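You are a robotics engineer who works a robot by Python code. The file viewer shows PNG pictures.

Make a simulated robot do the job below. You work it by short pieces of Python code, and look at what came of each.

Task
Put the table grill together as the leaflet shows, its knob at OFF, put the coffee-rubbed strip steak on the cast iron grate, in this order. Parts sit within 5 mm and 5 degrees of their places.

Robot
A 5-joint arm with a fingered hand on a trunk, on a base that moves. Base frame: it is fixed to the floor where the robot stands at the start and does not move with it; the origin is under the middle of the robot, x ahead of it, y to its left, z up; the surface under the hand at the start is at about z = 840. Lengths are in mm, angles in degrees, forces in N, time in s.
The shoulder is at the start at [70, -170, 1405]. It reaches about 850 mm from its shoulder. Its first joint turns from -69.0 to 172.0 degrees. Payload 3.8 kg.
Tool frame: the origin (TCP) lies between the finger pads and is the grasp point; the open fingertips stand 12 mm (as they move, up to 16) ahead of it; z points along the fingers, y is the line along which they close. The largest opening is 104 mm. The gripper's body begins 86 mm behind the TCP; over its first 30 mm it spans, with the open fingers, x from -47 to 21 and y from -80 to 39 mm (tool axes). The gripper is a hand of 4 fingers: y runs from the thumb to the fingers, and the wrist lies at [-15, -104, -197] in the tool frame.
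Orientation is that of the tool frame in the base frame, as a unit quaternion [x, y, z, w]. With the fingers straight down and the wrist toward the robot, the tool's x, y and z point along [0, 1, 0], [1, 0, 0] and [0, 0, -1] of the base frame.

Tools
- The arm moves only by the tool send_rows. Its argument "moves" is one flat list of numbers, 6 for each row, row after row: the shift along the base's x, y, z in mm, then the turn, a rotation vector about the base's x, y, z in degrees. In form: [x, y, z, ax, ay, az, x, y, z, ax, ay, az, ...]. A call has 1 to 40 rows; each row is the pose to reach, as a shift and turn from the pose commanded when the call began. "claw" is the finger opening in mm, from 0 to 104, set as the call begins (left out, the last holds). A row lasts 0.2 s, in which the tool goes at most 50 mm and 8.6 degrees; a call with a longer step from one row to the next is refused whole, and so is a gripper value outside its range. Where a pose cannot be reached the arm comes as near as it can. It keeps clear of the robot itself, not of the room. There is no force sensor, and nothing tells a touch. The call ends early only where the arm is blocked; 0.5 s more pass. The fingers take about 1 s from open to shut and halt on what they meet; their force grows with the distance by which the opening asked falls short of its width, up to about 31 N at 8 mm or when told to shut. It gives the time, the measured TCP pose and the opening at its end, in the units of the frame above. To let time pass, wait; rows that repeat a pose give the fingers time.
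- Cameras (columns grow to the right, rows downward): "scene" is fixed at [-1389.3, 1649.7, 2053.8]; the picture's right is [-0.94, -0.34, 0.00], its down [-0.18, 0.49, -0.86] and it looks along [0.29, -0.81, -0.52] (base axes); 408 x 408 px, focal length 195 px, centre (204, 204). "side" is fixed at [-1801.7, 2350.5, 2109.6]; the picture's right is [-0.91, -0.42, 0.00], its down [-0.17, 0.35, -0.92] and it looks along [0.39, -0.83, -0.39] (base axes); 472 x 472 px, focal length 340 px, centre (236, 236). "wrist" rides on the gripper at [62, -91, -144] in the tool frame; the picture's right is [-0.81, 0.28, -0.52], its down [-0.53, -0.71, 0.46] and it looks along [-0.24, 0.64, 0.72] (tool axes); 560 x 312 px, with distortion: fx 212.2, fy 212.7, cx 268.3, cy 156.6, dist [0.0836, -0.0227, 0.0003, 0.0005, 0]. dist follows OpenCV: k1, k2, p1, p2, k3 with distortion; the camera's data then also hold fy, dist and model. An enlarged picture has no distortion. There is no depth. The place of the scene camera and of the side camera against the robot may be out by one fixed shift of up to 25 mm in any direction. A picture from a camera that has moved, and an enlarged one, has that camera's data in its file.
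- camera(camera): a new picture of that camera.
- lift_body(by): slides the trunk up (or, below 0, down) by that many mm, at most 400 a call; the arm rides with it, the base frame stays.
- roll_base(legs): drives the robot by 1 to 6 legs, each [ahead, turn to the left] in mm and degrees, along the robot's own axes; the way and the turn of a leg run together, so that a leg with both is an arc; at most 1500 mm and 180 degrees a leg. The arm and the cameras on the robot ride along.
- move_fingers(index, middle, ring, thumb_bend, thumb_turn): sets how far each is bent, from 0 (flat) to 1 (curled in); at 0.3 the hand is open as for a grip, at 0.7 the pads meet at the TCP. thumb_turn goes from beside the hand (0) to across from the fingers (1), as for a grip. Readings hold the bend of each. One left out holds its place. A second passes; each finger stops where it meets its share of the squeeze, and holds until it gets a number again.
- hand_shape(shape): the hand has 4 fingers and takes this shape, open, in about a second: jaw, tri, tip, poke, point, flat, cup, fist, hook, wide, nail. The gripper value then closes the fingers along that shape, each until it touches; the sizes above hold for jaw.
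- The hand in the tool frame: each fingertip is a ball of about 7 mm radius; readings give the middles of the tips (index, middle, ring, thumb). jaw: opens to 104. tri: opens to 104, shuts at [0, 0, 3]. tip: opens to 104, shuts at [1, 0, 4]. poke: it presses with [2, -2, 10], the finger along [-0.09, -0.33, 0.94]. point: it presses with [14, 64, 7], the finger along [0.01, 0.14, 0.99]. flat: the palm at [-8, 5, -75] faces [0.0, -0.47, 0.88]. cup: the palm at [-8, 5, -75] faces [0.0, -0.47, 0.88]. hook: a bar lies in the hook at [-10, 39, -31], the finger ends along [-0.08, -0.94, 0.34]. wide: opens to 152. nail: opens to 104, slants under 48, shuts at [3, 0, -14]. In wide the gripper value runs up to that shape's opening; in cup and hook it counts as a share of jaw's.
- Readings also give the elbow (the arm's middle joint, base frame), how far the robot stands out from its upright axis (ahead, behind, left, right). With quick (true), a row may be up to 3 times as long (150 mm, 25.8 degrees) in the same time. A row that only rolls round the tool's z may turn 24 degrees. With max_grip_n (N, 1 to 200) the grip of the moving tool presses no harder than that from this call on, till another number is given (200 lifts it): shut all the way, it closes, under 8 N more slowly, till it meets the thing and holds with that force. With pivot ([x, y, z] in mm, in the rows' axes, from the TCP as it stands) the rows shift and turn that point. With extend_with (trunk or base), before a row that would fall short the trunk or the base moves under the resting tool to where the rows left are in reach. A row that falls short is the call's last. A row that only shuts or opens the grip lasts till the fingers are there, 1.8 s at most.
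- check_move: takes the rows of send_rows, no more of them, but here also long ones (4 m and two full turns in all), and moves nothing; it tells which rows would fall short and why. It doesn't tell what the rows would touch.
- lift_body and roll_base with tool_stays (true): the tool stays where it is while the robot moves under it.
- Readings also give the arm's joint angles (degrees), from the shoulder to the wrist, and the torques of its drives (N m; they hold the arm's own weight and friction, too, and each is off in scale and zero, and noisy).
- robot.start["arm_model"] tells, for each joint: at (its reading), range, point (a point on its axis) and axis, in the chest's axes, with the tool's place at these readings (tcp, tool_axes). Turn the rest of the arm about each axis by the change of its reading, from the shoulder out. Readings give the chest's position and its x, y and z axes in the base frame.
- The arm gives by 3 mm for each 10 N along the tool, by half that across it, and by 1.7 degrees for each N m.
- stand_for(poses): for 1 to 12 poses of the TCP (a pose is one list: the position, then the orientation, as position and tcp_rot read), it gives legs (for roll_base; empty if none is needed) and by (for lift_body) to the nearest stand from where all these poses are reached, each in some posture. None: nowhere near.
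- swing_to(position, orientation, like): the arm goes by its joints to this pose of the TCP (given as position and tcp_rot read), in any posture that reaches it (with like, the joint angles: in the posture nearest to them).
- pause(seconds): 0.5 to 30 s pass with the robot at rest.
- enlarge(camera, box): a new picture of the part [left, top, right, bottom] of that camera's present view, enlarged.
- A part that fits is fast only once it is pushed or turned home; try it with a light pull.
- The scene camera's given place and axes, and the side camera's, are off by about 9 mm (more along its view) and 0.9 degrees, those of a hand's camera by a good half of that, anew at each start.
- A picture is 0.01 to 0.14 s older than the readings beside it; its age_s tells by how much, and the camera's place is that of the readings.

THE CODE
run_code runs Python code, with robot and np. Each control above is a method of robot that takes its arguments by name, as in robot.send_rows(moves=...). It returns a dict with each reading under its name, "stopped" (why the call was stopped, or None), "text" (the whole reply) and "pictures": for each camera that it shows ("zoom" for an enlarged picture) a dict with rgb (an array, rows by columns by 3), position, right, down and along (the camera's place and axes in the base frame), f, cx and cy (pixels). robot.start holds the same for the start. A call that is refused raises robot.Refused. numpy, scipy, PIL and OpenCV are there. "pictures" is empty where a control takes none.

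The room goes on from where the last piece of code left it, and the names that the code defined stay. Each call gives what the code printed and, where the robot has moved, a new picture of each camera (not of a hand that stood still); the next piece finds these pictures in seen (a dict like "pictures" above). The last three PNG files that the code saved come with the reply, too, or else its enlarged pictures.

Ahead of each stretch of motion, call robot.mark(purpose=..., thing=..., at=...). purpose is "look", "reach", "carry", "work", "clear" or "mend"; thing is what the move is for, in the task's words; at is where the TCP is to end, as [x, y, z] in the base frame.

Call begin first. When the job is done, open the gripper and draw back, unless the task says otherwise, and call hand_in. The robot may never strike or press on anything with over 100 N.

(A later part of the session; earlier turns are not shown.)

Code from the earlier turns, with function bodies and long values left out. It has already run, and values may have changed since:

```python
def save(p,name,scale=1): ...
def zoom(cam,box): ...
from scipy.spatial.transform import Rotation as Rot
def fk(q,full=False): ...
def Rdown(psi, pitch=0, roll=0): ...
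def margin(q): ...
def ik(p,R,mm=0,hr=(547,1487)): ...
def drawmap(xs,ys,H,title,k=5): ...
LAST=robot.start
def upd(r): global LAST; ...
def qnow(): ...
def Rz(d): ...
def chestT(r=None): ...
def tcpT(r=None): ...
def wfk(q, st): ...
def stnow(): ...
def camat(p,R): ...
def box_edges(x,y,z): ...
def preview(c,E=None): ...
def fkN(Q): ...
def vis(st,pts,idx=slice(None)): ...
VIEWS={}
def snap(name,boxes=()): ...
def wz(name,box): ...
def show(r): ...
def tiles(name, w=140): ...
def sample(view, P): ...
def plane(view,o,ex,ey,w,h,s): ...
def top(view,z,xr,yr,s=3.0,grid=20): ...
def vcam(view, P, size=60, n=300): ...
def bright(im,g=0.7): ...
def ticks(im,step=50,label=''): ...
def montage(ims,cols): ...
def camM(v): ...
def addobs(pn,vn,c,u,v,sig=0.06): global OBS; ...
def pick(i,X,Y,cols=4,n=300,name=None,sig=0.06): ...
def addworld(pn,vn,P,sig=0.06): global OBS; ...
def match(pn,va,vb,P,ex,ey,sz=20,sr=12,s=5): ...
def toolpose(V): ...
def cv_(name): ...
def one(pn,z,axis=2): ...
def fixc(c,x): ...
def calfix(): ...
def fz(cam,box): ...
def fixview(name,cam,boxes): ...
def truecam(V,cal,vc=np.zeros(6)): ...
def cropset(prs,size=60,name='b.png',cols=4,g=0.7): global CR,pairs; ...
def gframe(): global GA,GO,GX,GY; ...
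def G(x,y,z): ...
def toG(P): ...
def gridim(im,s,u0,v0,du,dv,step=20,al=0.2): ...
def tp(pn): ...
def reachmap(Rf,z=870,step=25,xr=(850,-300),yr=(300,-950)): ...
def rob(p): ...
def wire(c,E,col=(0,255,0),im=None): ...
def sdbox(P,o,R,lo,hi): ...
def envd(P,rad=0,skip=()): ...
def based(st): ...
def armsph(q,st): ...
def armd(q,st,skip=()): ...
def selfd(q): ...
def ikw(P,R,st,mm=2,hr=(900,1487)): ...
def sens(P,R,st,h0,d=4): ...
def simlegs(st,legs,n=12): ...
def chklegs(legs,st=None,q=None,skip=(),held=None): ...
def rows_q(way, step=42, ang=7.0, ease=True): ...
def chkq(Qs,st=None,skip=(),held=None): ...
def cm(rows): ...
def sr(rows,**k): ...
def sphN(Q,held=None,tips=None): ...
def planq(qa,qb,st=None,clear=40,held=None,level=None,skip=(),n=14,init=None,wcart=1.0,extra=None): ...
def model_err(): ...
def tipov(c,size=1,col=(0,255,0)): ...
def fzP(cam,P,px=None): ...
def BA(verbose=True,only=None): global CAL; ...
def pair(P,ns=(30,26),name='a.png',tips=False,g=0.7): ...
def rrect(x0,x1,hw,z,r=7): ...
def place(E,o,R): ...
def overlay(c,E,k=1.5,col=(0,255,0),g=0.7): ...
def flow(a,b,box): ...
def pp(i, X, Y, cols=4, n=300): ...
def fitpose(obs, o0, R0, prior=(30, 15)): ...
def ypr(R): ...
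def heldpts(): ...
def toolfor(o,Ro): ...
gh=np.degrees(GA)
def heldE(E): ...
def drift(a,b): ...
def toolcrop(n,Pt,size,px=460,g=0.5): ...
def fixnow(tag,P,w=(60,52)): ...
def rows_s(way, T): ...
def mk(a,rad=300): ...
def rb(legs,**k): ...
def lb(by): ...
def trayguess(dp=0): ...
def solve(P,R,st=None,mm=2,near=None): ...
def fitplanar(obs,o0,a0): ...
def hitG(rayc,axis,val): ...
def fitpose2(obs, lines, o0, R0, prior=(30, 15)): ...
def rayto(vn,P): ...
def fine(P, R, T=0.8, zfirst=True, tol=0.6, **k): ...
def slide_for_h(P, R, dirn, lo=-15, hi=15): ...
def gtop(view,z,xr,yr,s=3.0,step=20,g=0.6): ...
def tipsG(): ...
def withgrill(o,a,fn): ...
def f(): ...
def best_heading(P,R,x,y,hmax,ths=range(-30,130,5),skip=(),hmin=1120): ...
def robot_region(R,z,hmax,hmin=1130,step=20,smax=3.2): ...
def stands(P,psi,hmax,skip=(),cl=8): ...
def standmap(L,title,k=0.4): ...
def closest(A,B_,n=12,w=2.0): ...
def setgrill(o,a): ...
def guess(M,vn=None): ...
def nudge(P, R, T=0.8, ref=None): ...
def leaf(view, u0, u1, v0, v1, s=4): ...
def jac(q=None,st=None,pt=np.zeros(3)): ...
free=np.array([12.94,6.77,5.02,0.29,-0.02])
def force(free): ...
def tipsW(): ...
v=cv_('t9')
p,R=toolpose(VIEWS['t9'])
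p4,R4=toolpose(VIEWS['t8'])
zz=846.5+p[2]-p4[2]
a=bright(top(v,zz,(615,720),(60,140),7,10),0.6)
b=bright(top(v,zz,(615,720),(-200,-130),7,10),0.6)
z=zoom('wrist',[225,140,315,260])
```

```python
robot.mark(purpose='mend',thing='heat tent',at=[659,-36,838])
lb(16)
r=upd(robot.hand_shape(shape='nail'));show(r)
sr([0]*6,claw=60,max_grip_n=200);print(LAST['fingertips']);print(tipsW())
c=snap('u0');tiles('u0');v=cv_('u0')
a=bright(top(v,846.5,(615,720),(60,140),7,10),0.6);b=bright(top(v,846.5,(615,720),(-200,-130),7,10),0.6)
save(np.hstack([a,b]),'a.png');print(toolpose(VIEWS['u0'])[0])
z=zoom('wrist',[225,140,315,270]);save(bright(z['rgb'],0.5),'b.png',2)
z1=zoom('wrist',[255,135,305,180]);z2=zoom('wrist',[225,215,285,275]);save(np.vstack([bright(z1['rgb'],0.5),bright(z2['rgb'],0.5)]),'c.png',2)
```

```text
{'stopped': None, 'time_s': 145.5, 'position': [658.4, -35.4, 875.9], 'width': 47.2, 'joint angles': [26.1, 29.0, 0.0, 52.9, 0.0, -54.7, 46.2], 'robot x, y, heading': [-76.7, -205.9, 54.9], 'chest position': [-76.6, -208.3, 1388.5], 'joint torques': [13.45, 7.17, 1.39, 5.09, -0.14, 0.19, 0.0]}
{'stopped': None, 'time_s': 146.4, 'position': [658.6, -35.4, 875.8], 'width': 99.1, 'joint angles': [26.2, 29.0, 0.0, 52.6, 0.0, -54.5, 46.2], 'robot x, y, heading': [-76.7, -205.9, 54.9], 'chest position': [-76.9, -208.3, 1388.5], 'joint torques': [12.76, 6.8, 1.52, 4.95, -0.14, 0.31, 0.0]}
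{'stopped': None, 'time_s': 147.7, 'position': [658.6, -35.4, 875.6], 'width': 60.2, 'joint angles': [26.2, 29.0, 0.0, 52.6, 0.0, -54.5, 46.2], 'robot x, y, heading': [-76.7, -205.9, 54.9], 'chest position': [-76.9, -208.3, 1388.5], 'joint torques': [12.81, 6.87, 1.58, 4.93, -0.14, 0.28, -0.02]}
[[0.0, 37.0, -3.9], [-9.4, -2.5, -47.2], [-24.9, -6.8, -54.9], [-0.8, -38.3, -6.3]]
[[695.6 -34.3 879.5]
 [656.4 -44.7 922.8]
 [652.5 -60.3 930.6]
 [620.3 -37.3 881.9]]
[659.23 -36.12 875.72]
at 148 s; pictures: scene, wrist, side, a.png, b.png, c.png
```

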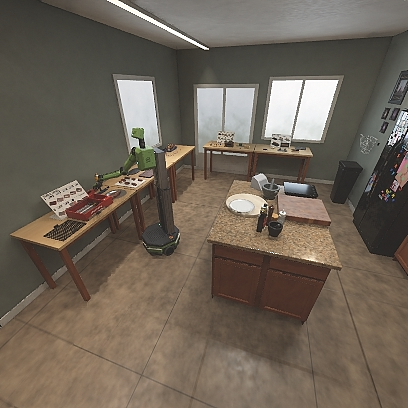

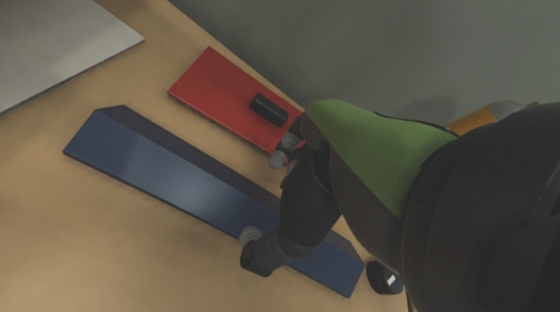

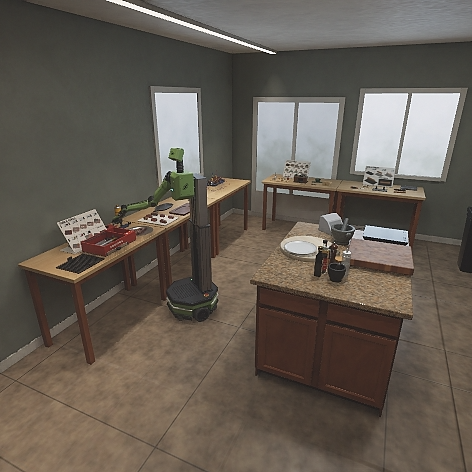

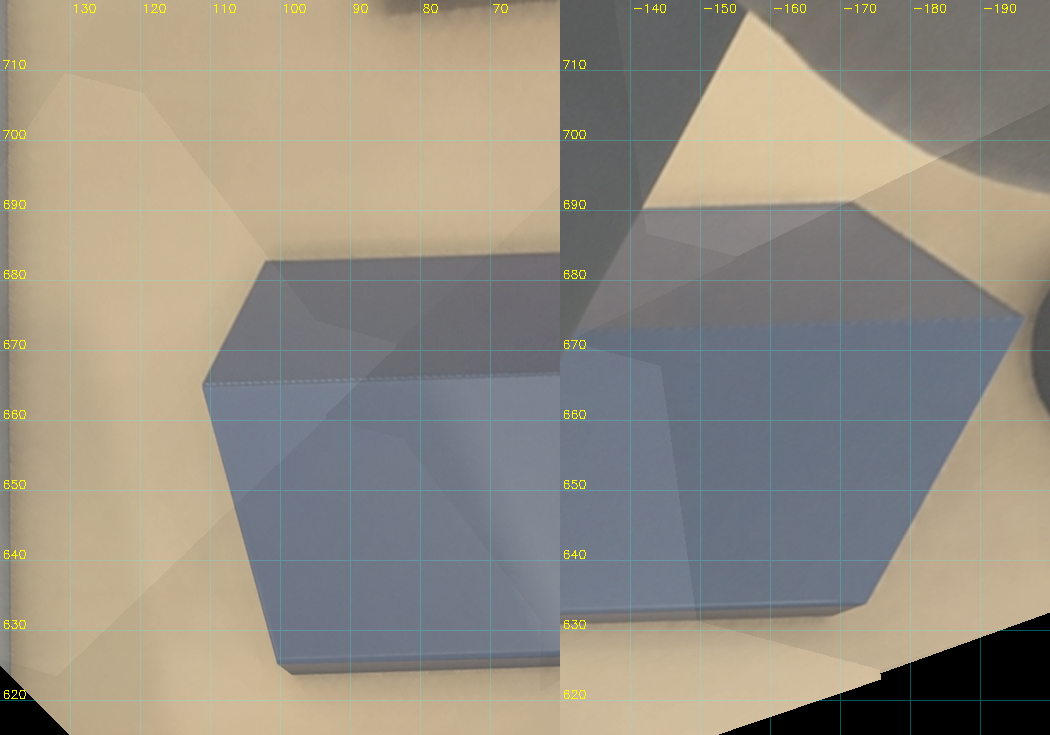

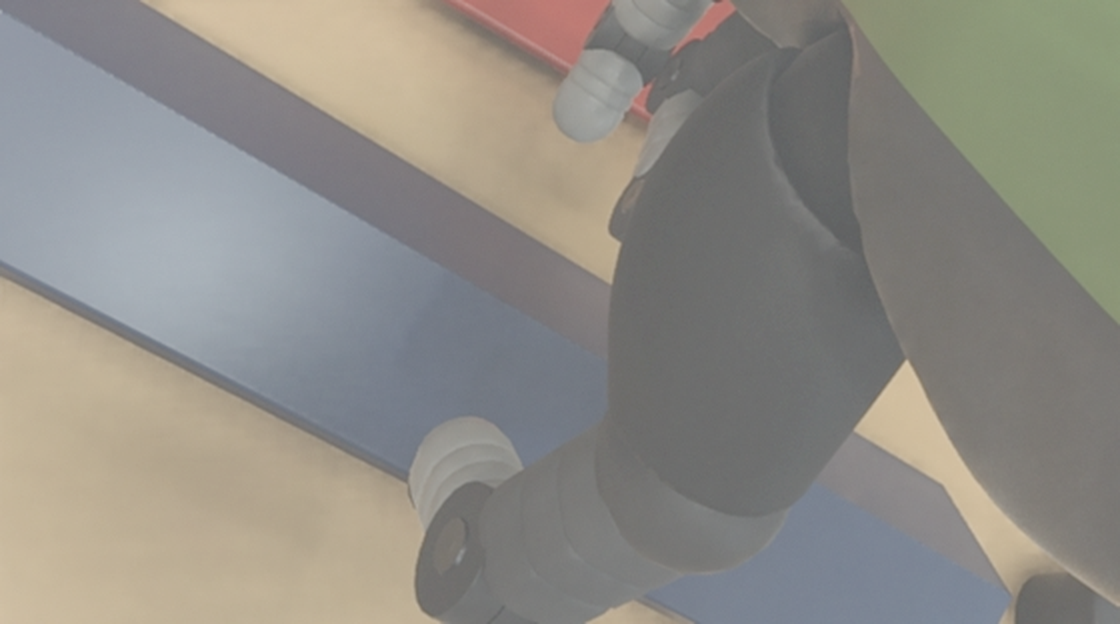

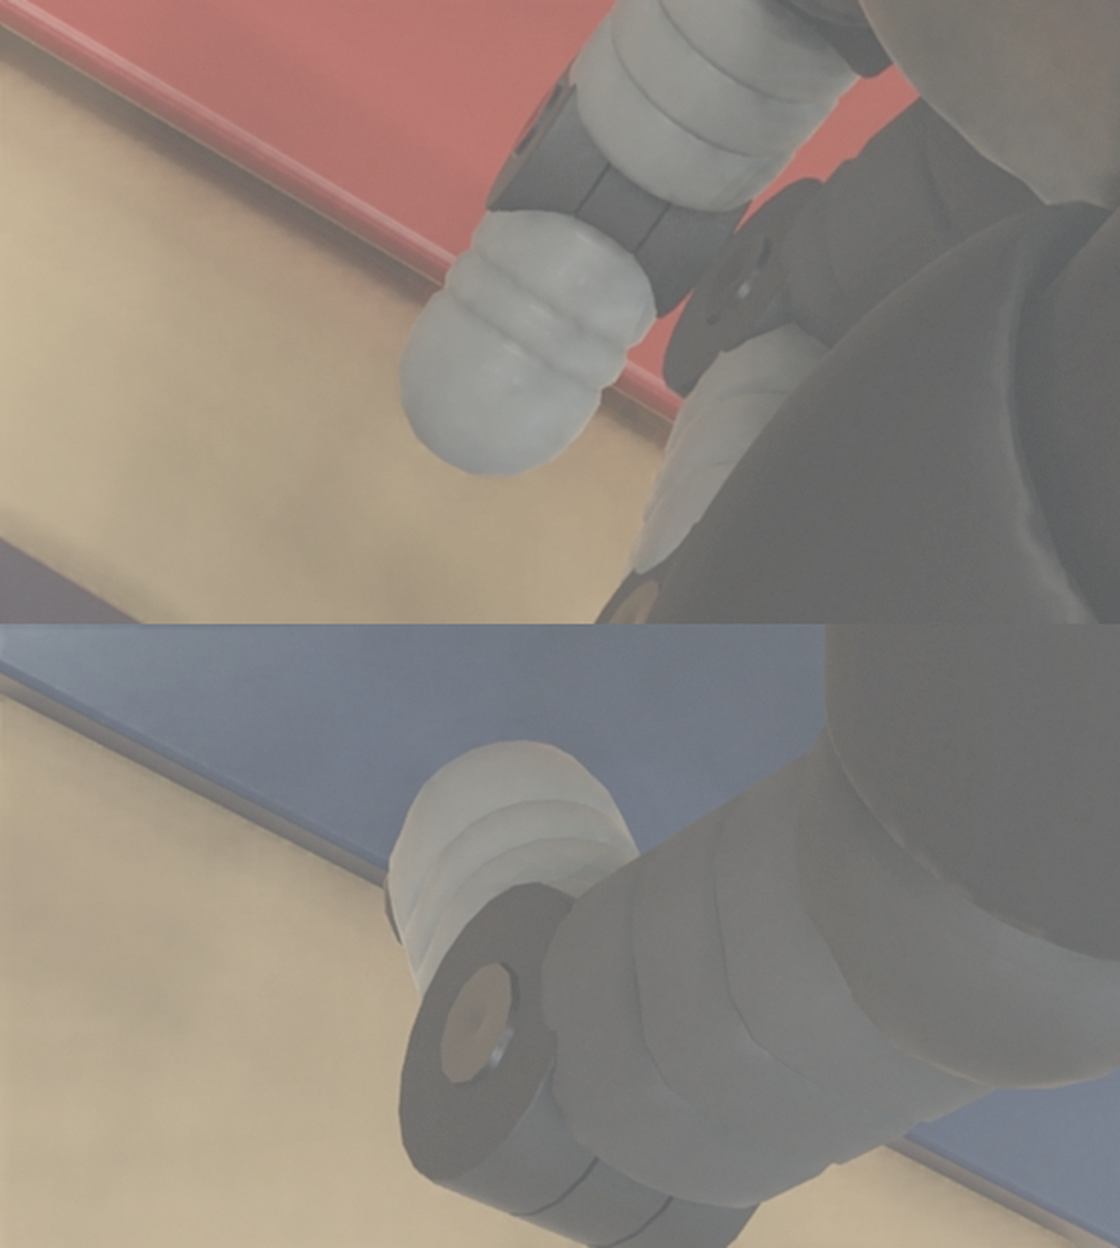

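```python
lb(834.5-tcpT()[0][2])
print(LAST['fingertips']);print(tipsW(),force(free),ypr(tcpT()[1]@Rdown(0,0,0).T))
sr([0]*6,claw=0,max_grip_n=7)
print(LAST['fingertips']);print(tipsW(),force(free),ypr(tcpT()[1]@Rdown(0,0,0).T))
c=snap('u1');tiles('u1');v=cv_('u1')
a=bright(top(v,846.5,(615,720),(60,140),7,10),0.6);b=bright(top(v,846.5,(615,720),(-200,-130),7,10),0.6)
save(np.hstack([a,b]),'a.png');print(toolpose(VIEWS['u1'])[0])
z=zoom('wrist',[225,140,315,270]);save(bright(z['rgb'],0.5),'b.png',2)
```

```text
{'stopped': None, 'time_s': 148.8, 'position': [658.9, -33.1, 842.2], 'width': 59.4, 'joint angles': [26.8, 29.0, 0.0, 52.5, 0.0, -54.9, 46.0], 'robot x, y, heading': [-76.7, -205.9, 54.9], 'chest position': [-80.5, -209.6, 1349.8], 'joint torques': [7.65, 1.63, 1.55, 1.28, -0.14, 0.06, -0.03]}
[[0.0, 37.0, -3.9], [-9.4, -2.5, -47.2], [-24.9, -6.8, -54.9], [-1.4, -37.5, -6.8]]
[[695.9 -32.1 846.2]
 [656.5 -42.7 889.4]
 [652.7 -58.3 897. ]
 [621.4 -35.6 848.9]] [-3.3 -3.8 15.7] [ 1.62 -0.16  0.16]
{'stopped': None, 'time_s': 149.6, 'position': [659.5, -32.5, 839.0], 'width': 51.8, 'joint angles': [26.7, 28.9, 0.0, 52.2, 0.0, -54.4, 46.0], 'robot x, y, heading': [-76.6, -205.8, 54.9], 'chest position': [-77.6, -207.5, 1349.0], 'joint torques': [8.86, 5.54, 1.44, 2.7, -0.15, -0.5, -0.08]}
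[[-0.2, 30.5, -11.6], [-9.1, -2.9, -48.8], [-25.0, -6.7, -55.3], [1.0, -34.0, -11.4]]
[[690.  -31.8 850.6]
 [656.8 -41.8 887.8]
 [653.5 -57.8 894.3]
 [625.5 -32.5 850.4]] [1.4 2.  5.4] [ 1.7  -0.08  0.08]
[659.23 -33.4  839.66]
at 150 s; pictures: scene, wrist, side, a.png, b.png
```

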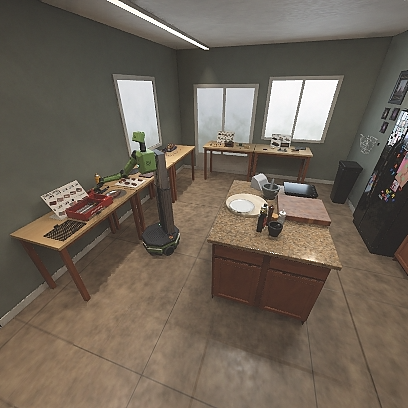

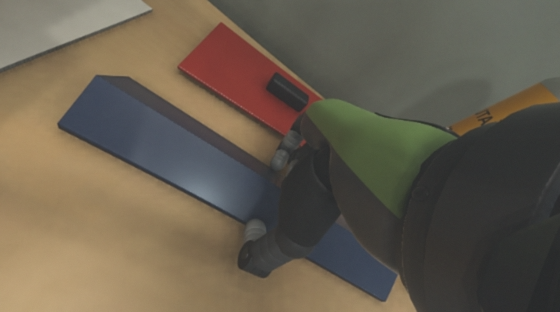

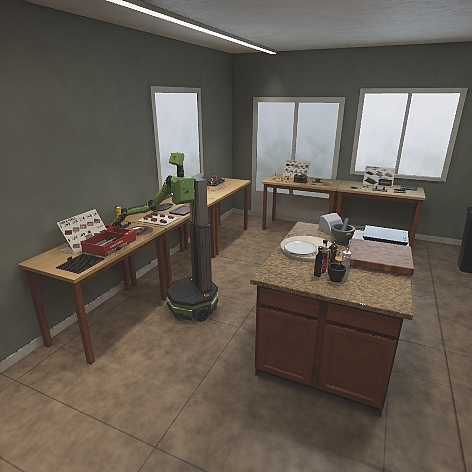

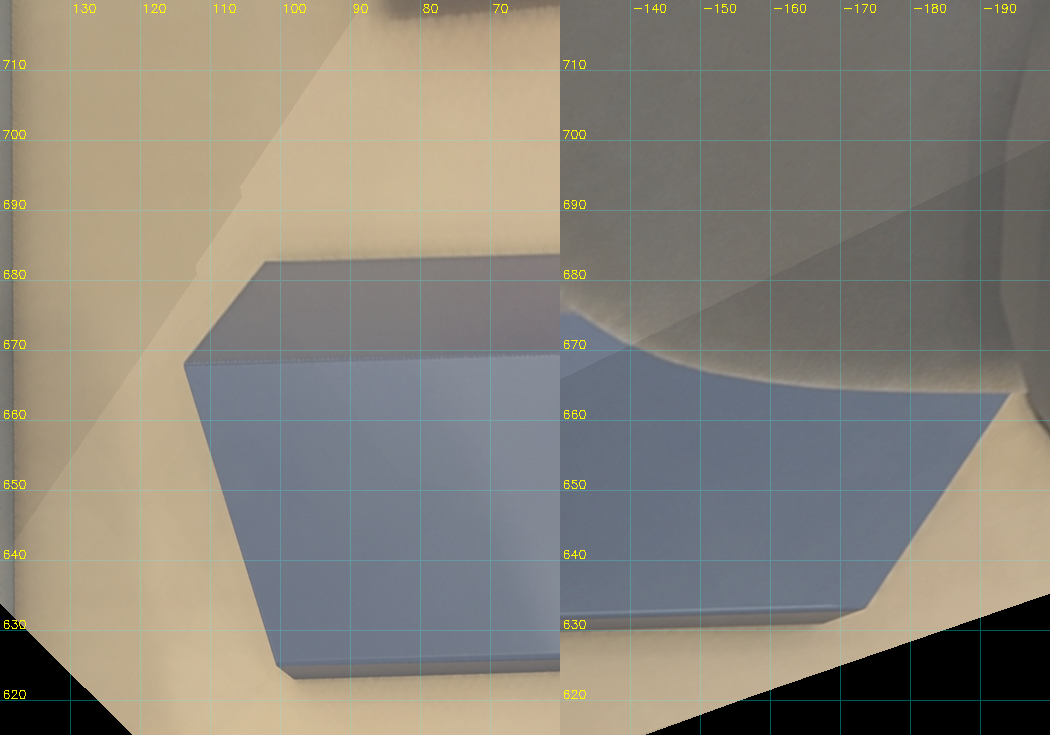

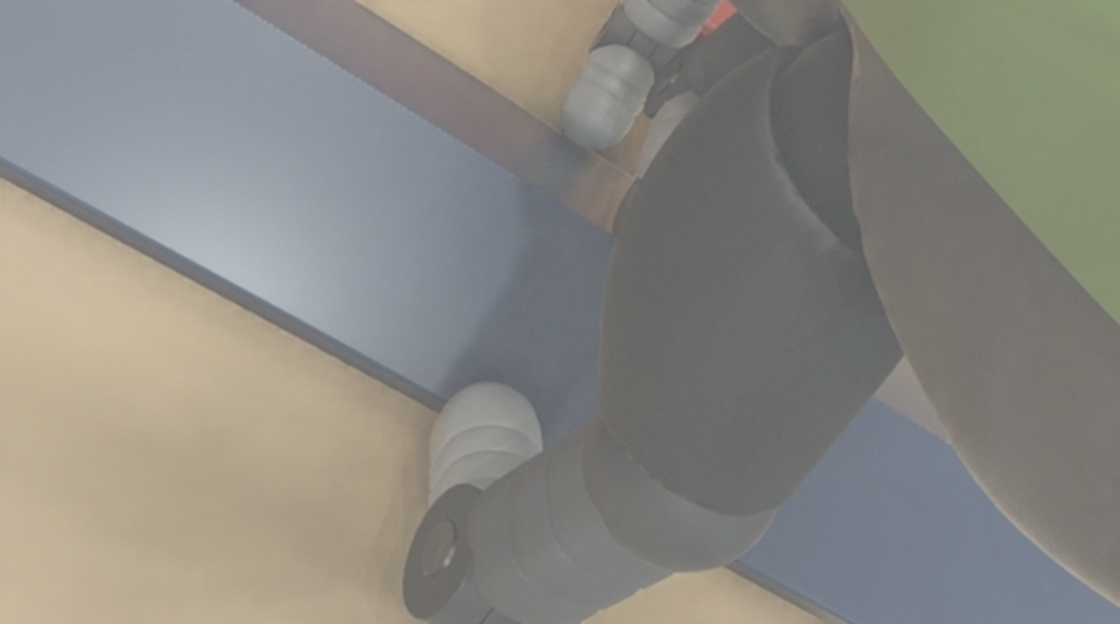

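```python
sr([0]*6,max_grip_n=12)
print(LAST['fingertips']);print(tipsW(),force(free),ypr(tcpT()[1]@Rdown(0,0,0).T))
c=snap('u2');tiles('u2');v=cv_('u2')
z1=zoom('wrist',[255,135,305,180]);z2=zoom('wrist',[225,215,285,275]);save(np.vstack([bright(z1['rgb'],0.5),bright(z2['rgb'],0.5)]),'c.png',2)
```

```text
{'stopped': None, 'time_s': 150.1, 'position': [659.5, -32.4, 839.4], 'width': 52.4, 'joint angles': [26.9, 28.8, 0.0, 51.9, 0.0, -54.4, 45.9], 'robot x, y, heading': [-76.7, -205.9, 54.9], 'chest position': [-78.0, -209.2, 1349.8], 'joint torques': [9.02, 4.38, 1.43, 2.04, -0.15, -0.26, -0.1]}
[[0.0, 31.1, -11.2], [-8.3, -3.3, -52.8], [-24.3, -5.7, -59.8], [0.1, -34.0, -11.4]]
[[690.6 -31.6 850.6]
 [656.4 -40.9 892.2]
 [654.4 -57.  899.1]
 [625.5 -33.2 850.8]] [-1.9 -0.7  9.8] [ 1.46 -0.    0.16]
at 150 s; pictures: scene, wrist, side, c.png
```

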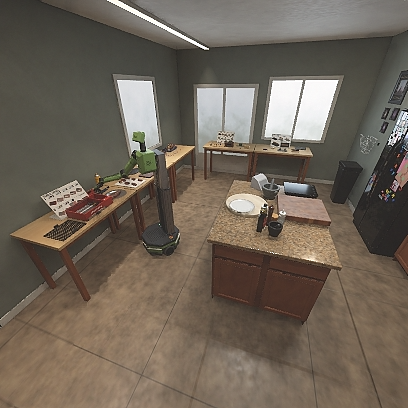

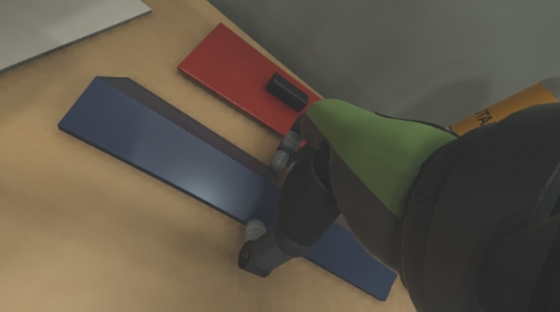

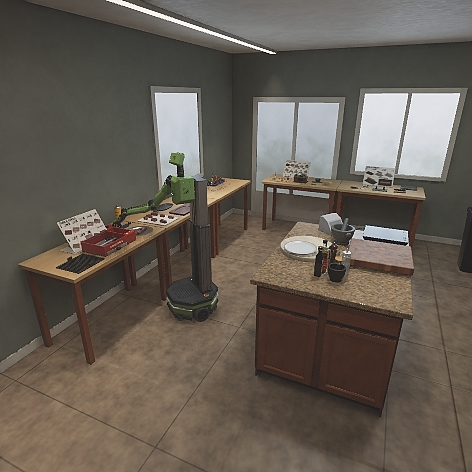

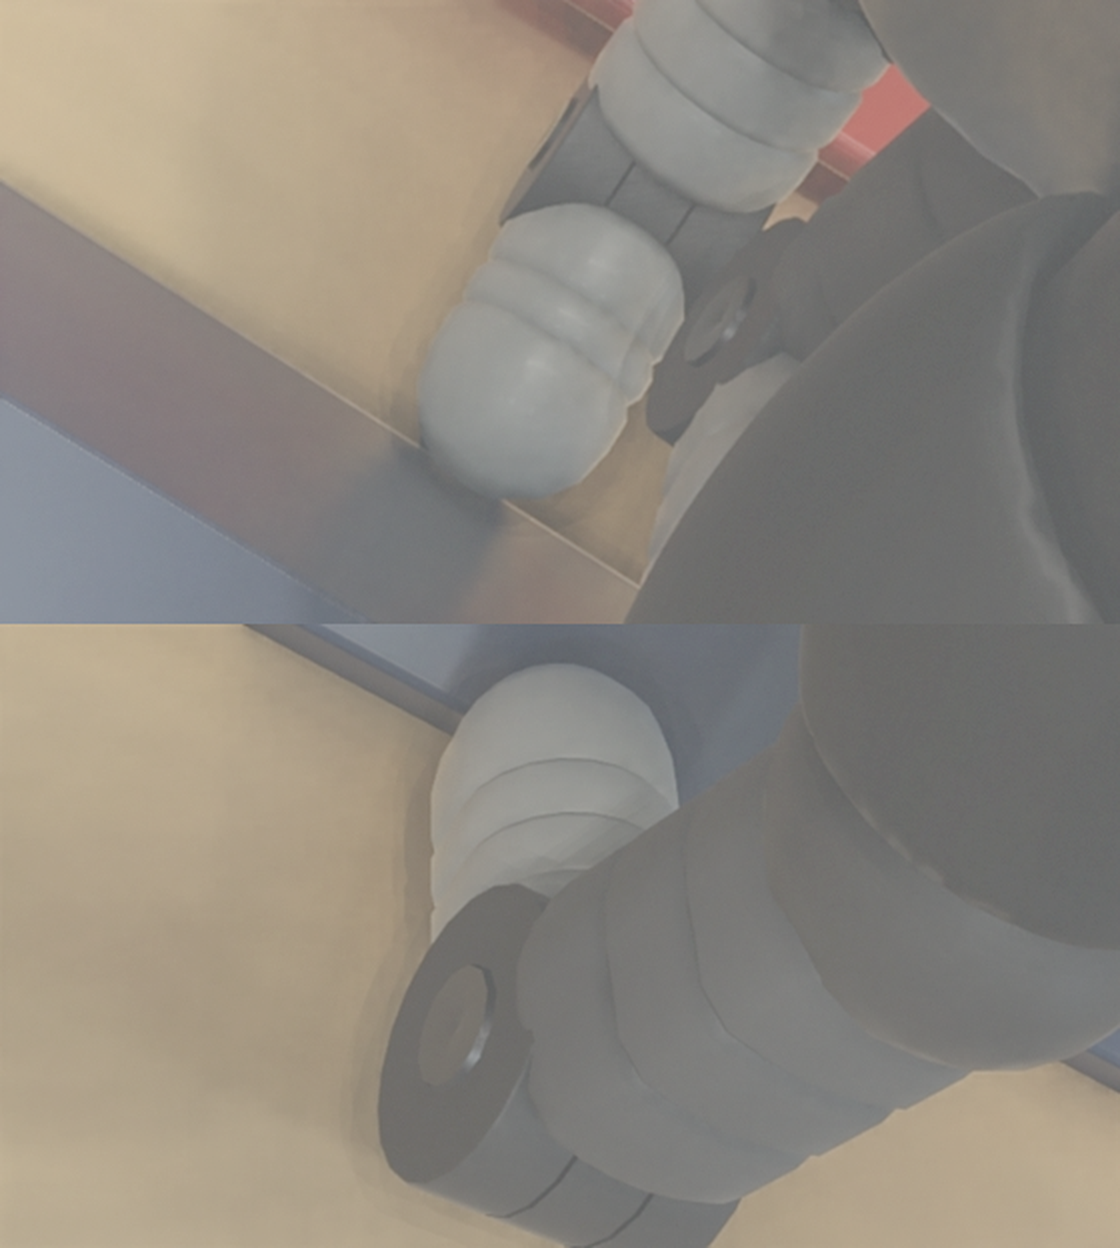

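```python
robot.mark(purpose='carry',thing='heat tent',at=[float(x) for x in G(129,-148,897)])
lb(12)
print(LAST['fingertips']);print(tipsW(),force(free),ypr(tcpT()[1]@Rdown(0,0,0).T))
c=snap('u3');tiles('u3');v=cv_('u3')
p,R=toolpose(VIEWS['u3']);p4,R4=toolpose(VIEWS['u2']);zz=846.5+p[2]-p4[2];print(zz,p)
a=bright(top(v,zz,(615,720),(60,140),7,10),0.6);b=bright(top(v,zz,(615,720),(-200,-130),7,10),0.6)
save(np.hstack([a,b]),'a.png')
z1=zoom('wrist',[255,135,305,180]);z2=zoom('wrist',[225,215,285,275]);save(np.vstack([bright(z1['rgb'],0.5),bright(z2['rgb'],0.5)]),'c.png',2)
```

```text
{'stopped': None, 'time_s': 150.9, 'position': [659.0, -36.6, 846.6], 'width': 52.5, 'joint angles': [26.3, 28.9, 0.0, 51.9, 0.0, -54.0, 46.1], 'robot x, y, heading': [-76.7, -205.9, 54.9], 'chest position': [-77.1, -208.2, 1362.2], 'joint torques': [13.19, 7.7, 1.57, 5.66, -0.13, 0.3, 0.04]}
[[-0.3, 30.5, -11.9], [-8.3, -3.3, -52.8], [-24.9, -5.4, -61.2], [0.1, -33.1, -9.8]]
[[689.5 -36.1 858.4]
 [656.1 -45.  899.4]
 [654.4 -61.6 907.8]
 [625.9 -37.3 856.5]] [ 1.4  1.4 -3. ] [1.46 0.16 0.  ]
852.4412803497353 [659.24 -36.35 845.95]
at 151 s; pictures: scene, wrist, side, a.png, c.png
```

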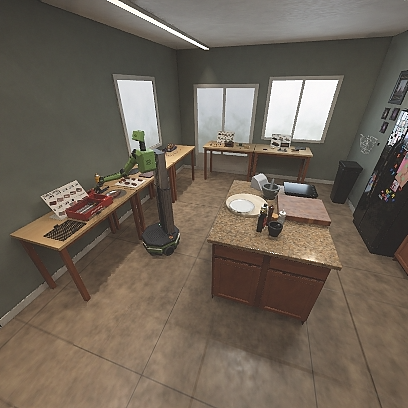

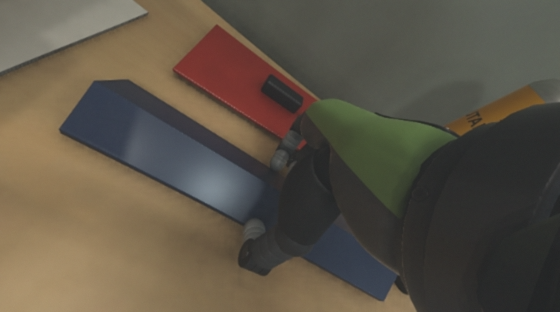

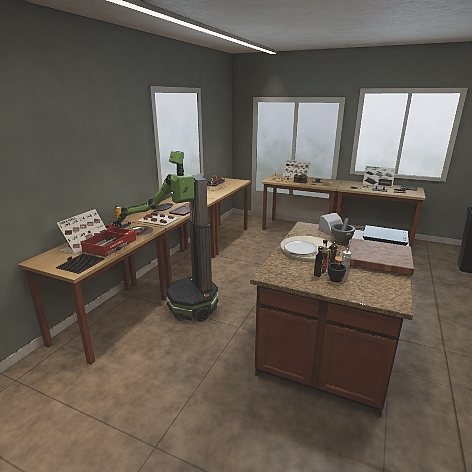

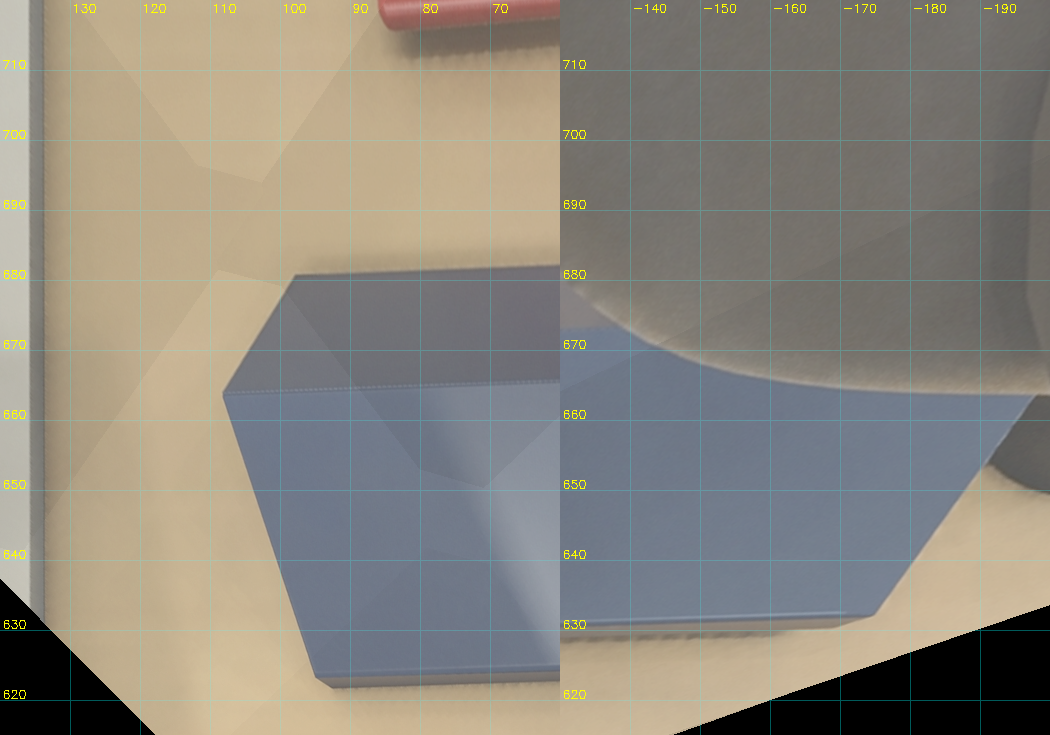

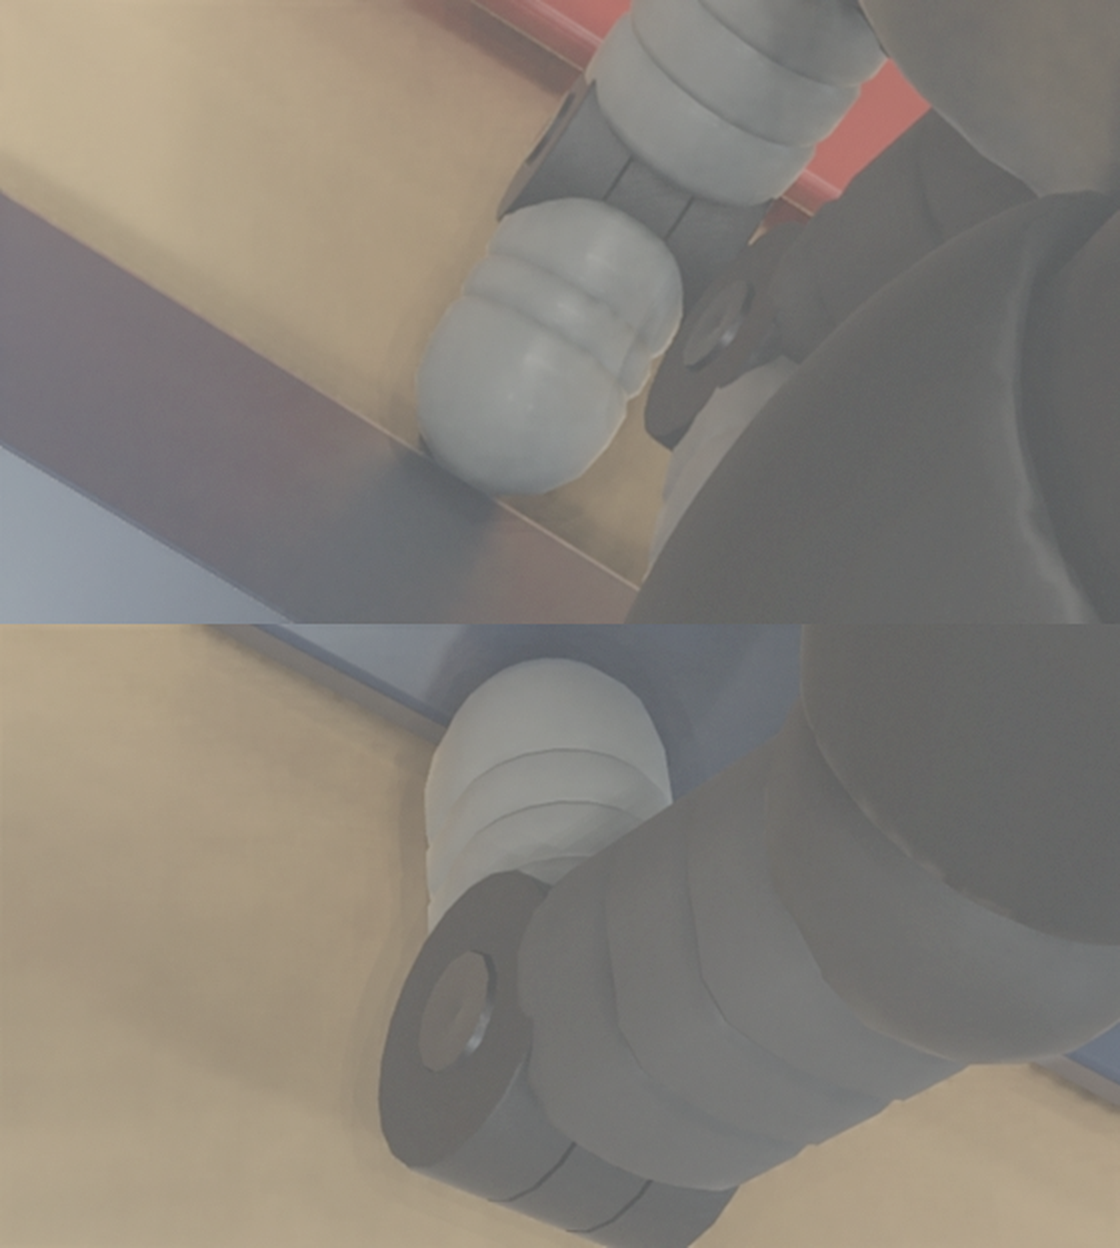

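```python
TM={'nl':[-28.75,137,0],'fl':[28.75,137,0],'rl':[0,137,19.6],'nr':[-28.75,-137,0],'fr':[28.75,-137,0],'rr':[0,-137,19.6],'nlb':[-28.75,137,-5],'nrb':[-28.75,-137,-5]}
def rayto(vn,P):
    c=cv_(vn)['position'];d=np.array(P,float)-c;return c,d/np.linalg.norm(d)
def tentfit(vn,z,pts,lines,o0,R0):
    obs=[(TM[k],rayto(vn,[*xy,z]),0.3) for k,xy in pts.items()]
    ls=[(TM[a],np.array(TM[b])-TM[a],rayto(vn,[*xy,z]),0.3) for a,b,xy in lines]
    o,Ro=fitpose2(obs,ls,np.array(o0,float),R0);p,R=toolpose(VIEWS[vn])
    print(vn,'o',o.round(1),'ypr',ypr(Ro),'in tool',(R.T@(o-p)).round(1));print({k:(o+Ro@np.array(m))[2].round(1) for k,m in TM.items()})
    return o,Ro
tentfit('u0',846.5,dict(nl=(625.2,100.4),fl=(682.7,102.1),rl=(665.1,111.1),nr=(633.8,-173.7),fr=(691.2,-171.8),rr=(674.8,-196.1)),[],[658,-36,846.5],Rz(1.8))
o,Ro=tentfit('u3',zz,dict(nl=(623.2,95.1),fl=(680.7,97.9),rl=(663.7,108.2),nr=(632,-174.8)),[('nr','rr',(663.5,-197.7)),('rl','rr',(673.5,-140))],[658,-36,852],Rz(1.8))
```

```text
res [0.3 0.1 0.2 0.3 0.3 0.5] [] sd [0.24 0.54 0.41 0.36 0.39 0.19]
u0 o [658.2 -35.8 846.6] ypr [1.81 0.28 0.04] in tool [ 0.5 -1.  29.1]
{'nl': np.float64(846.9), 'fl': np.float64(846.6), 'rl': np.float64(866.3), 'nr': np.float64(846.7), 'fr': np.float64(846.4), 'rr': np.float64(866.1), 'nlb': np.float64(841.9), 'nrb': np.float64(841.7)}
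res [0.3 0.1 0.3 0.7] [ 0.3 -0.8] sd [0.32 0.69 0.38 0.42 0.61 0.23]
u3 o [657.7 -38.3 850.7] ypr [ 1.5  -2.74 -1.04] in tool [-1.9 -1.6 -4.7]
{'nl': np.float64(846.8), 'fl': np.float64(849.6), 'rl': np.float64(867.8), 'nr': np.float64(851.8), 'fr': np.float64(854.6), 'rr': np.float64(872.8), 'nlb': np.float64(841.9), 'nrb': np.float64(846.8)}
at 151 s; pictures: none, as the robot has not moved
```

```python
lb(15)
print(LAST['fingertips']);print(tipsW(),force(free),ypr(tcpT()[1]@Rdown(0,0,0).T))
c=snap('u4');tiles('u4');v=cv_('u4')
p,R=toolpose(VIEWS['u4']);zz=p[2]+5;print(zz,p)
a=bright(top(v,zz,(615,720),(60,140),7,10),0.6);b=bright(top(v,zz,(615,720),(-210,-130),7,10),0.6)
save(np.hstack([a,b]),'a.png')
z1=zoom('wrist',[255,135,305,180]);z2=zoom('wrist',[225,215,285,275]);save(np.vstack([bright(z1['rgb'],0.5),bright(z2['rgb'],0.5)]),'c.png',2)
```

```text
{'stopped': None, 'time_s': 151.9, 'position': [658.5, -34.9, 862.0], 'width': 52.8, 'joint angles': [26.1, 29.0, 0.0, 52.6, 0.0, -54.5, 46.2], 'robot x, y, heading': [-76.7, -205.9, 54.9], 'chest position': [-76.0, -209.3, 1374.8], 'joint torques': [13.99, 7.52, 1.63, 5.65, -0.12, 0.34, 0.0]}
[[0.8, 30.9, -11.3], [-9.9, -2.4, -56.8], [-25.0, -4.7, -65.6], [0.1, -33.1, -9.8]]
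[[689.4 -33.3 873.2]
 [656.5 -44.9 918.8]
 [654.6 -60.  927.6]
 [625.4 -35.6 871.9]] [ 0.4  0.3 -2.5] [1.46 0.16 0.  ]
866.8238935652224 [658.89 -35.47 861.82]
at 152 s; pictures: scene, wrist, side, a.png, c.png
```

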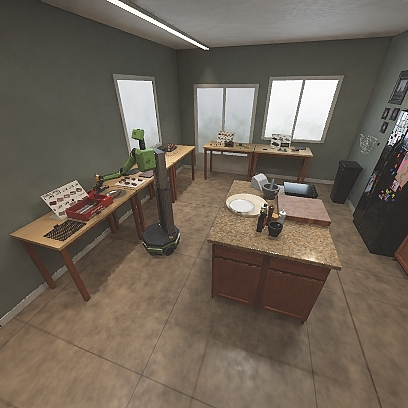

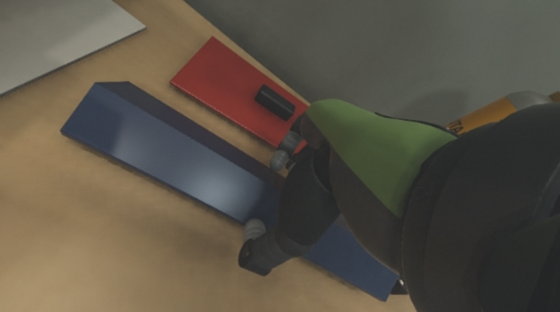

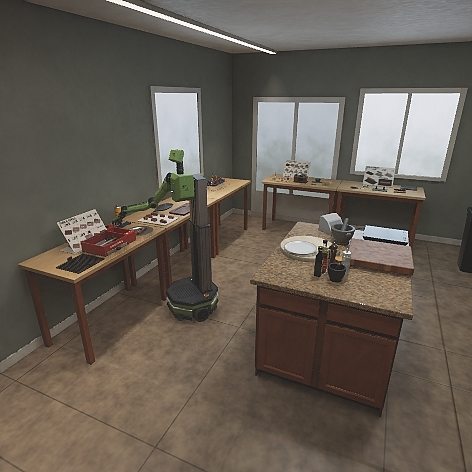

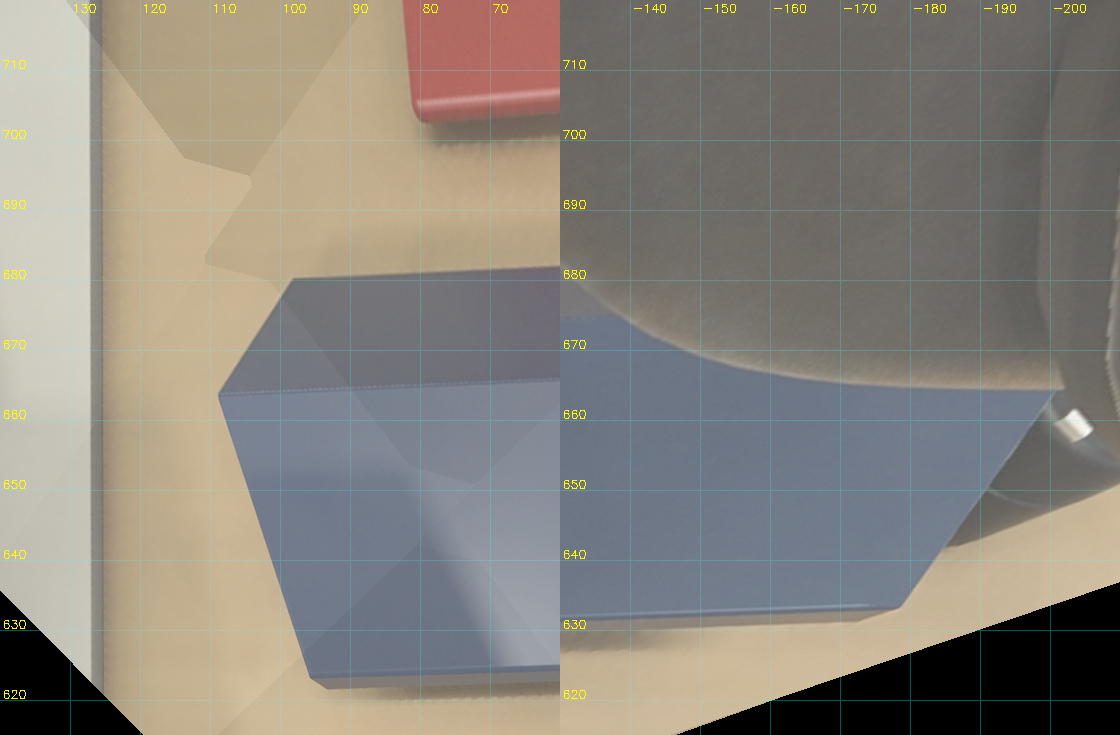

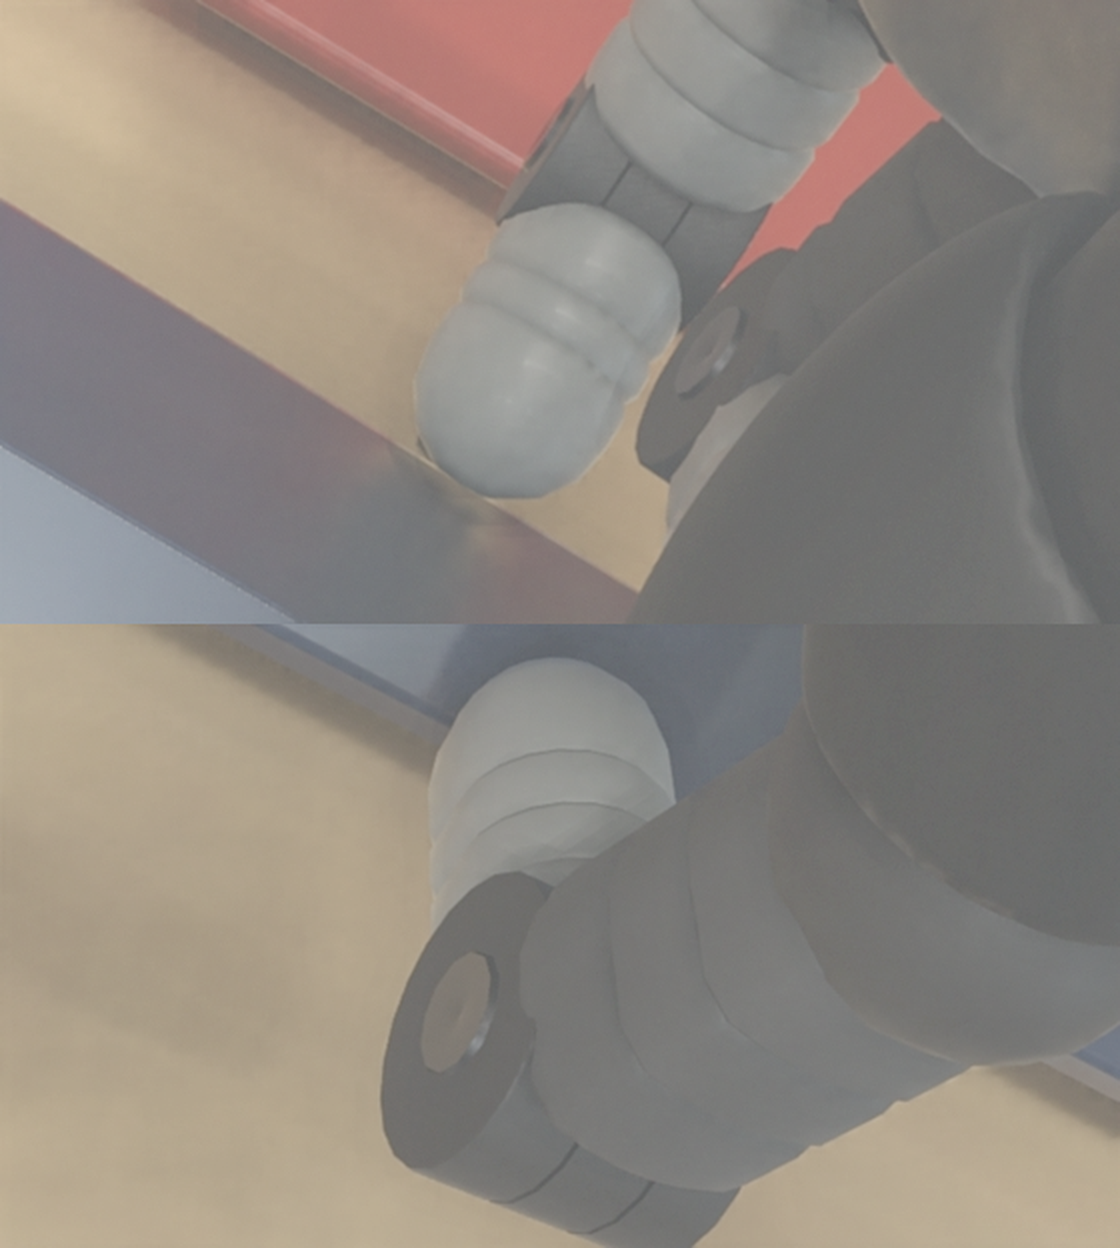

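```python
o,Ro=tentfit('u4',zz,dict(nl=(623.1,95.7),fl=(680.2,98.2),rl=(663.5,108.8),nr=(633.2,-178.7)),[('nr','rr',(664,-200.7)),('rl','rr',(674.6,-137))],[658,-36,866],Rz(1.8))
p,R=toolpose(VIEWS['u4']);HO=R.T@(o-p);HR=R.T@Ro
TRP=np.array([[x,y,z] for y in np.linspace(-137,137,7) for x,z in ((-28.75,-5),(28.75,-5),(0,19.6))])
H=heldpts();st=stnow();s1=np.r_[st[:3],1485]
Rgoal=Rz(gh)@Rot.from_euler('y',-1.0,degrees=True).as_matrix()
Pg,Rg=toolfor(G(129.3,-147.9,904),Rgoal);print(Pg,ypr(Rg@Rdown(0,0,0).T))
for th in (96,98,100,102,104):
    s2=np.r_[st[:2],th,1485];q,h=solve(Pg,Rg,s2)
    print(th,None if q is None else (q.round(1),round(h),sens(Pg,Rg,s2,h)))
chklegs([[0,101-st[2]]],s1,held=H)
```

```text
res [0.1 0.1 0.  0.1] [ 0.1 -0.1] sd [0.32 0.71 0.38 0.42 0.61 0.23]
u4 o [657.4 -37.7 866.5] ypr [ 1.47 -2.24 -1.68] in tool [-2.2 -1.6 -4.6]
{'nl': np.float64(861.3), 'fl': np.float64(863.6), 'rl': np.float64(882.0), 'nr': np.float64(869.4), 'fr': np.float64(871.6), 'rr': np.float64(890.1), 'nlb': np.float64(856.3), 'nrb': np.float64(864.4)}
[428.76 357.89 899.39] [2.33 1.32 1.59]
96 (array([ 31. ,  40.3,  73.1, -98.7,  74.5]), 1242, 100.0)
98 (array([ 26. ,  39.2,  64.6, -87.5,  79.5]), 1319, np.float64(3.0))
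100 (array([ 23.9,  38.9,  57.5, -79.8,  82.4]), 1364, np.float64(2.1))
102 (array([ 23. ,  38.9,  50.5, -73.4,  84.6]), 1397, np.float64(1.7))
104 (array([ 22.9,  39. ,  43.6, -67.5,  86.2]), 1424, np.float64(1.5))
end [ -76.  -209.3  101.  1485. ] tcp [312. 439. 972.] base 76 arm (29.9, 'leaflet') tips/held (4.5, 'leaflet')
at 152 s; pictures: none, as the robot has not moved
```

```python
def legclear(legs,st,q,held,skip=()):
    S=simlegs(st,legs,16);T=np.vstack([np.array(LAST['fingertips'],float),held]);out=[]
    for s in S:
        p,R=wfk(q,s);out.append(min(envd(T@R.T+p,np.r_[np.full(4,10),np.zeros(len(held))],skip),armd(q,s,skip)))
    return min(out)
TRP=np.array([[x,y,z] for y in np.linspace(-137,137,15) for x,z in ((-28.75,-5),(28.75,-5),(0,19.6))]);H=heldpts()
s2=np.r_[st[:2],100.5,1485];qg,hg=solve(Pg,Rg,s2);print(qg.round(1),hg,qnow())
res=[]
for dx in (0,-20,-40,-60):
  for dy in (-40,-20,0,20):
    for dp in (0,-6,-12):
        P=np.array([659+dx,-36+dy,862]);R_=Rz(1.5+dp)@Rz(-2.22)@Rg
        q,h=solve(P,R_,s1)
        if q is None: continue
        z=862+1485-h
        if z<985 or z>1070: continue
        cl=legclear([[0,100.5-st[2]]],s1,q,H)
        res.append((round(np.linalg.norm(q-qnow())+np.linalg.norm(qg-q),1),dx,dy,dp,round(z),cl,q.round(1)))
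for r in sorted(res,key=lambda a:a[0]): print(r)
```

```text
[ 23.6  38.9  55.7 -78.1  83. ] 1372.8807854198174 [ 26.1  29.   52.6 -54.5  46.2]
(np.float64(45.8), 0, 0, -6, 988, (-2.7, 'leaflet'), array([ 26.6,  29.5,  55.5, -60.1,  51.7]))
(np.float64(48.3), 0, -20, -12, 1005, (2.0, 'leaflet'), array([ 24.4,  31.6,  61.1, -66.6,  57.6]))
(np.float64(51.4), -20, 0, -6, 992, (10.1, 'leaflet'), array([ 22.4,  29.4,  63.4, -64.4,  53.8]))
(np.float64(53.1), 0, 20, -6, 1032, (4.6, 'leaflet'), array([ 28.6,  29.6,  61.7, -68.2,  50.7]))
(np.float64(55.3), -20, -20, -12, 1007, (10.4, 'leaflet'), array([ 20.5,  31.5,  68. , -70.3,  59.6]))
(np.float64(57.0), 0, 0, -12, 1050, (13.1, 'leaflet'), array([ 27. ,  31.8,  66.8, -74.6,  56.2]))
(np.float64(60.1), -20, 20, -6, 1036, (24.1, 'leaflet'), array([ 25. ,  29.5,  69. , -72.3,  52.5]))
(np.float64(60.8), -40, 0, -6, 1000, (25.3, 'leaflet'), array([ 18.8,  29.4,  71.1, -69. ,  55.6]))
(np.float64(65.0), -20, 0, -12, 1052, (23.7, 'leaflet'), array([ 23.6,  31.6,  73.2, -78.1,  58. ]))
(np.float64(65.5), -40, -20, -12, 1013, (30.6, 'leaflet'), array([ 17.1,  31.4,  74.9, -74.3,  61.3]))
(np.float64(66.8), -60, 20, 0, 994, (49.5, 'leaflet'), array([ 17.5,  27.3,  73.5, -67.5,  51.2]))
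(np.float64(70.3), -40, 20, -6, 1045, (45.8, 'leaflet'), array([ 21.9,  29.4,  76.1, -76.7,  54. ]))
(np.float64(70.9), -60, -40, -12, 985, (37.7, 'gdeck'), array([ 11.3,  31.6,  77.4, -71.7,  64.4]))
(np.float64(72.6), -60, 0, -6, 1012, (47.4, 'leaflet'), array([ 15.7,  29.5,  78.6, -73.8,  57.1]))
(np.float64(75.9), -40, 0, -12, 1058, (42.3, 'leaflet'), array([ 20.7,  31.5,  79.6, -82. ,  59.5]))
(np.float64(77.9), -60, -20, -12, 1022, (52.4, 'leaflet'), array([ 14.2,  31.5,  81.7, -78.5,  62.9]))
(np.float64(82.8), -60, 20, -6, 1057, (69.4, 'leaflet'), array([ 19.4,  29.4,  83.1, -81.6,  55.3]))
(np.float64(88.7), -60, 0, -12, 1068, (64.0, 'leaflet'), array([ 18.2,  31.4,  86.1, -86.3,  60.8]))
at 152 s; pictures: none, as the robot has not moved
```

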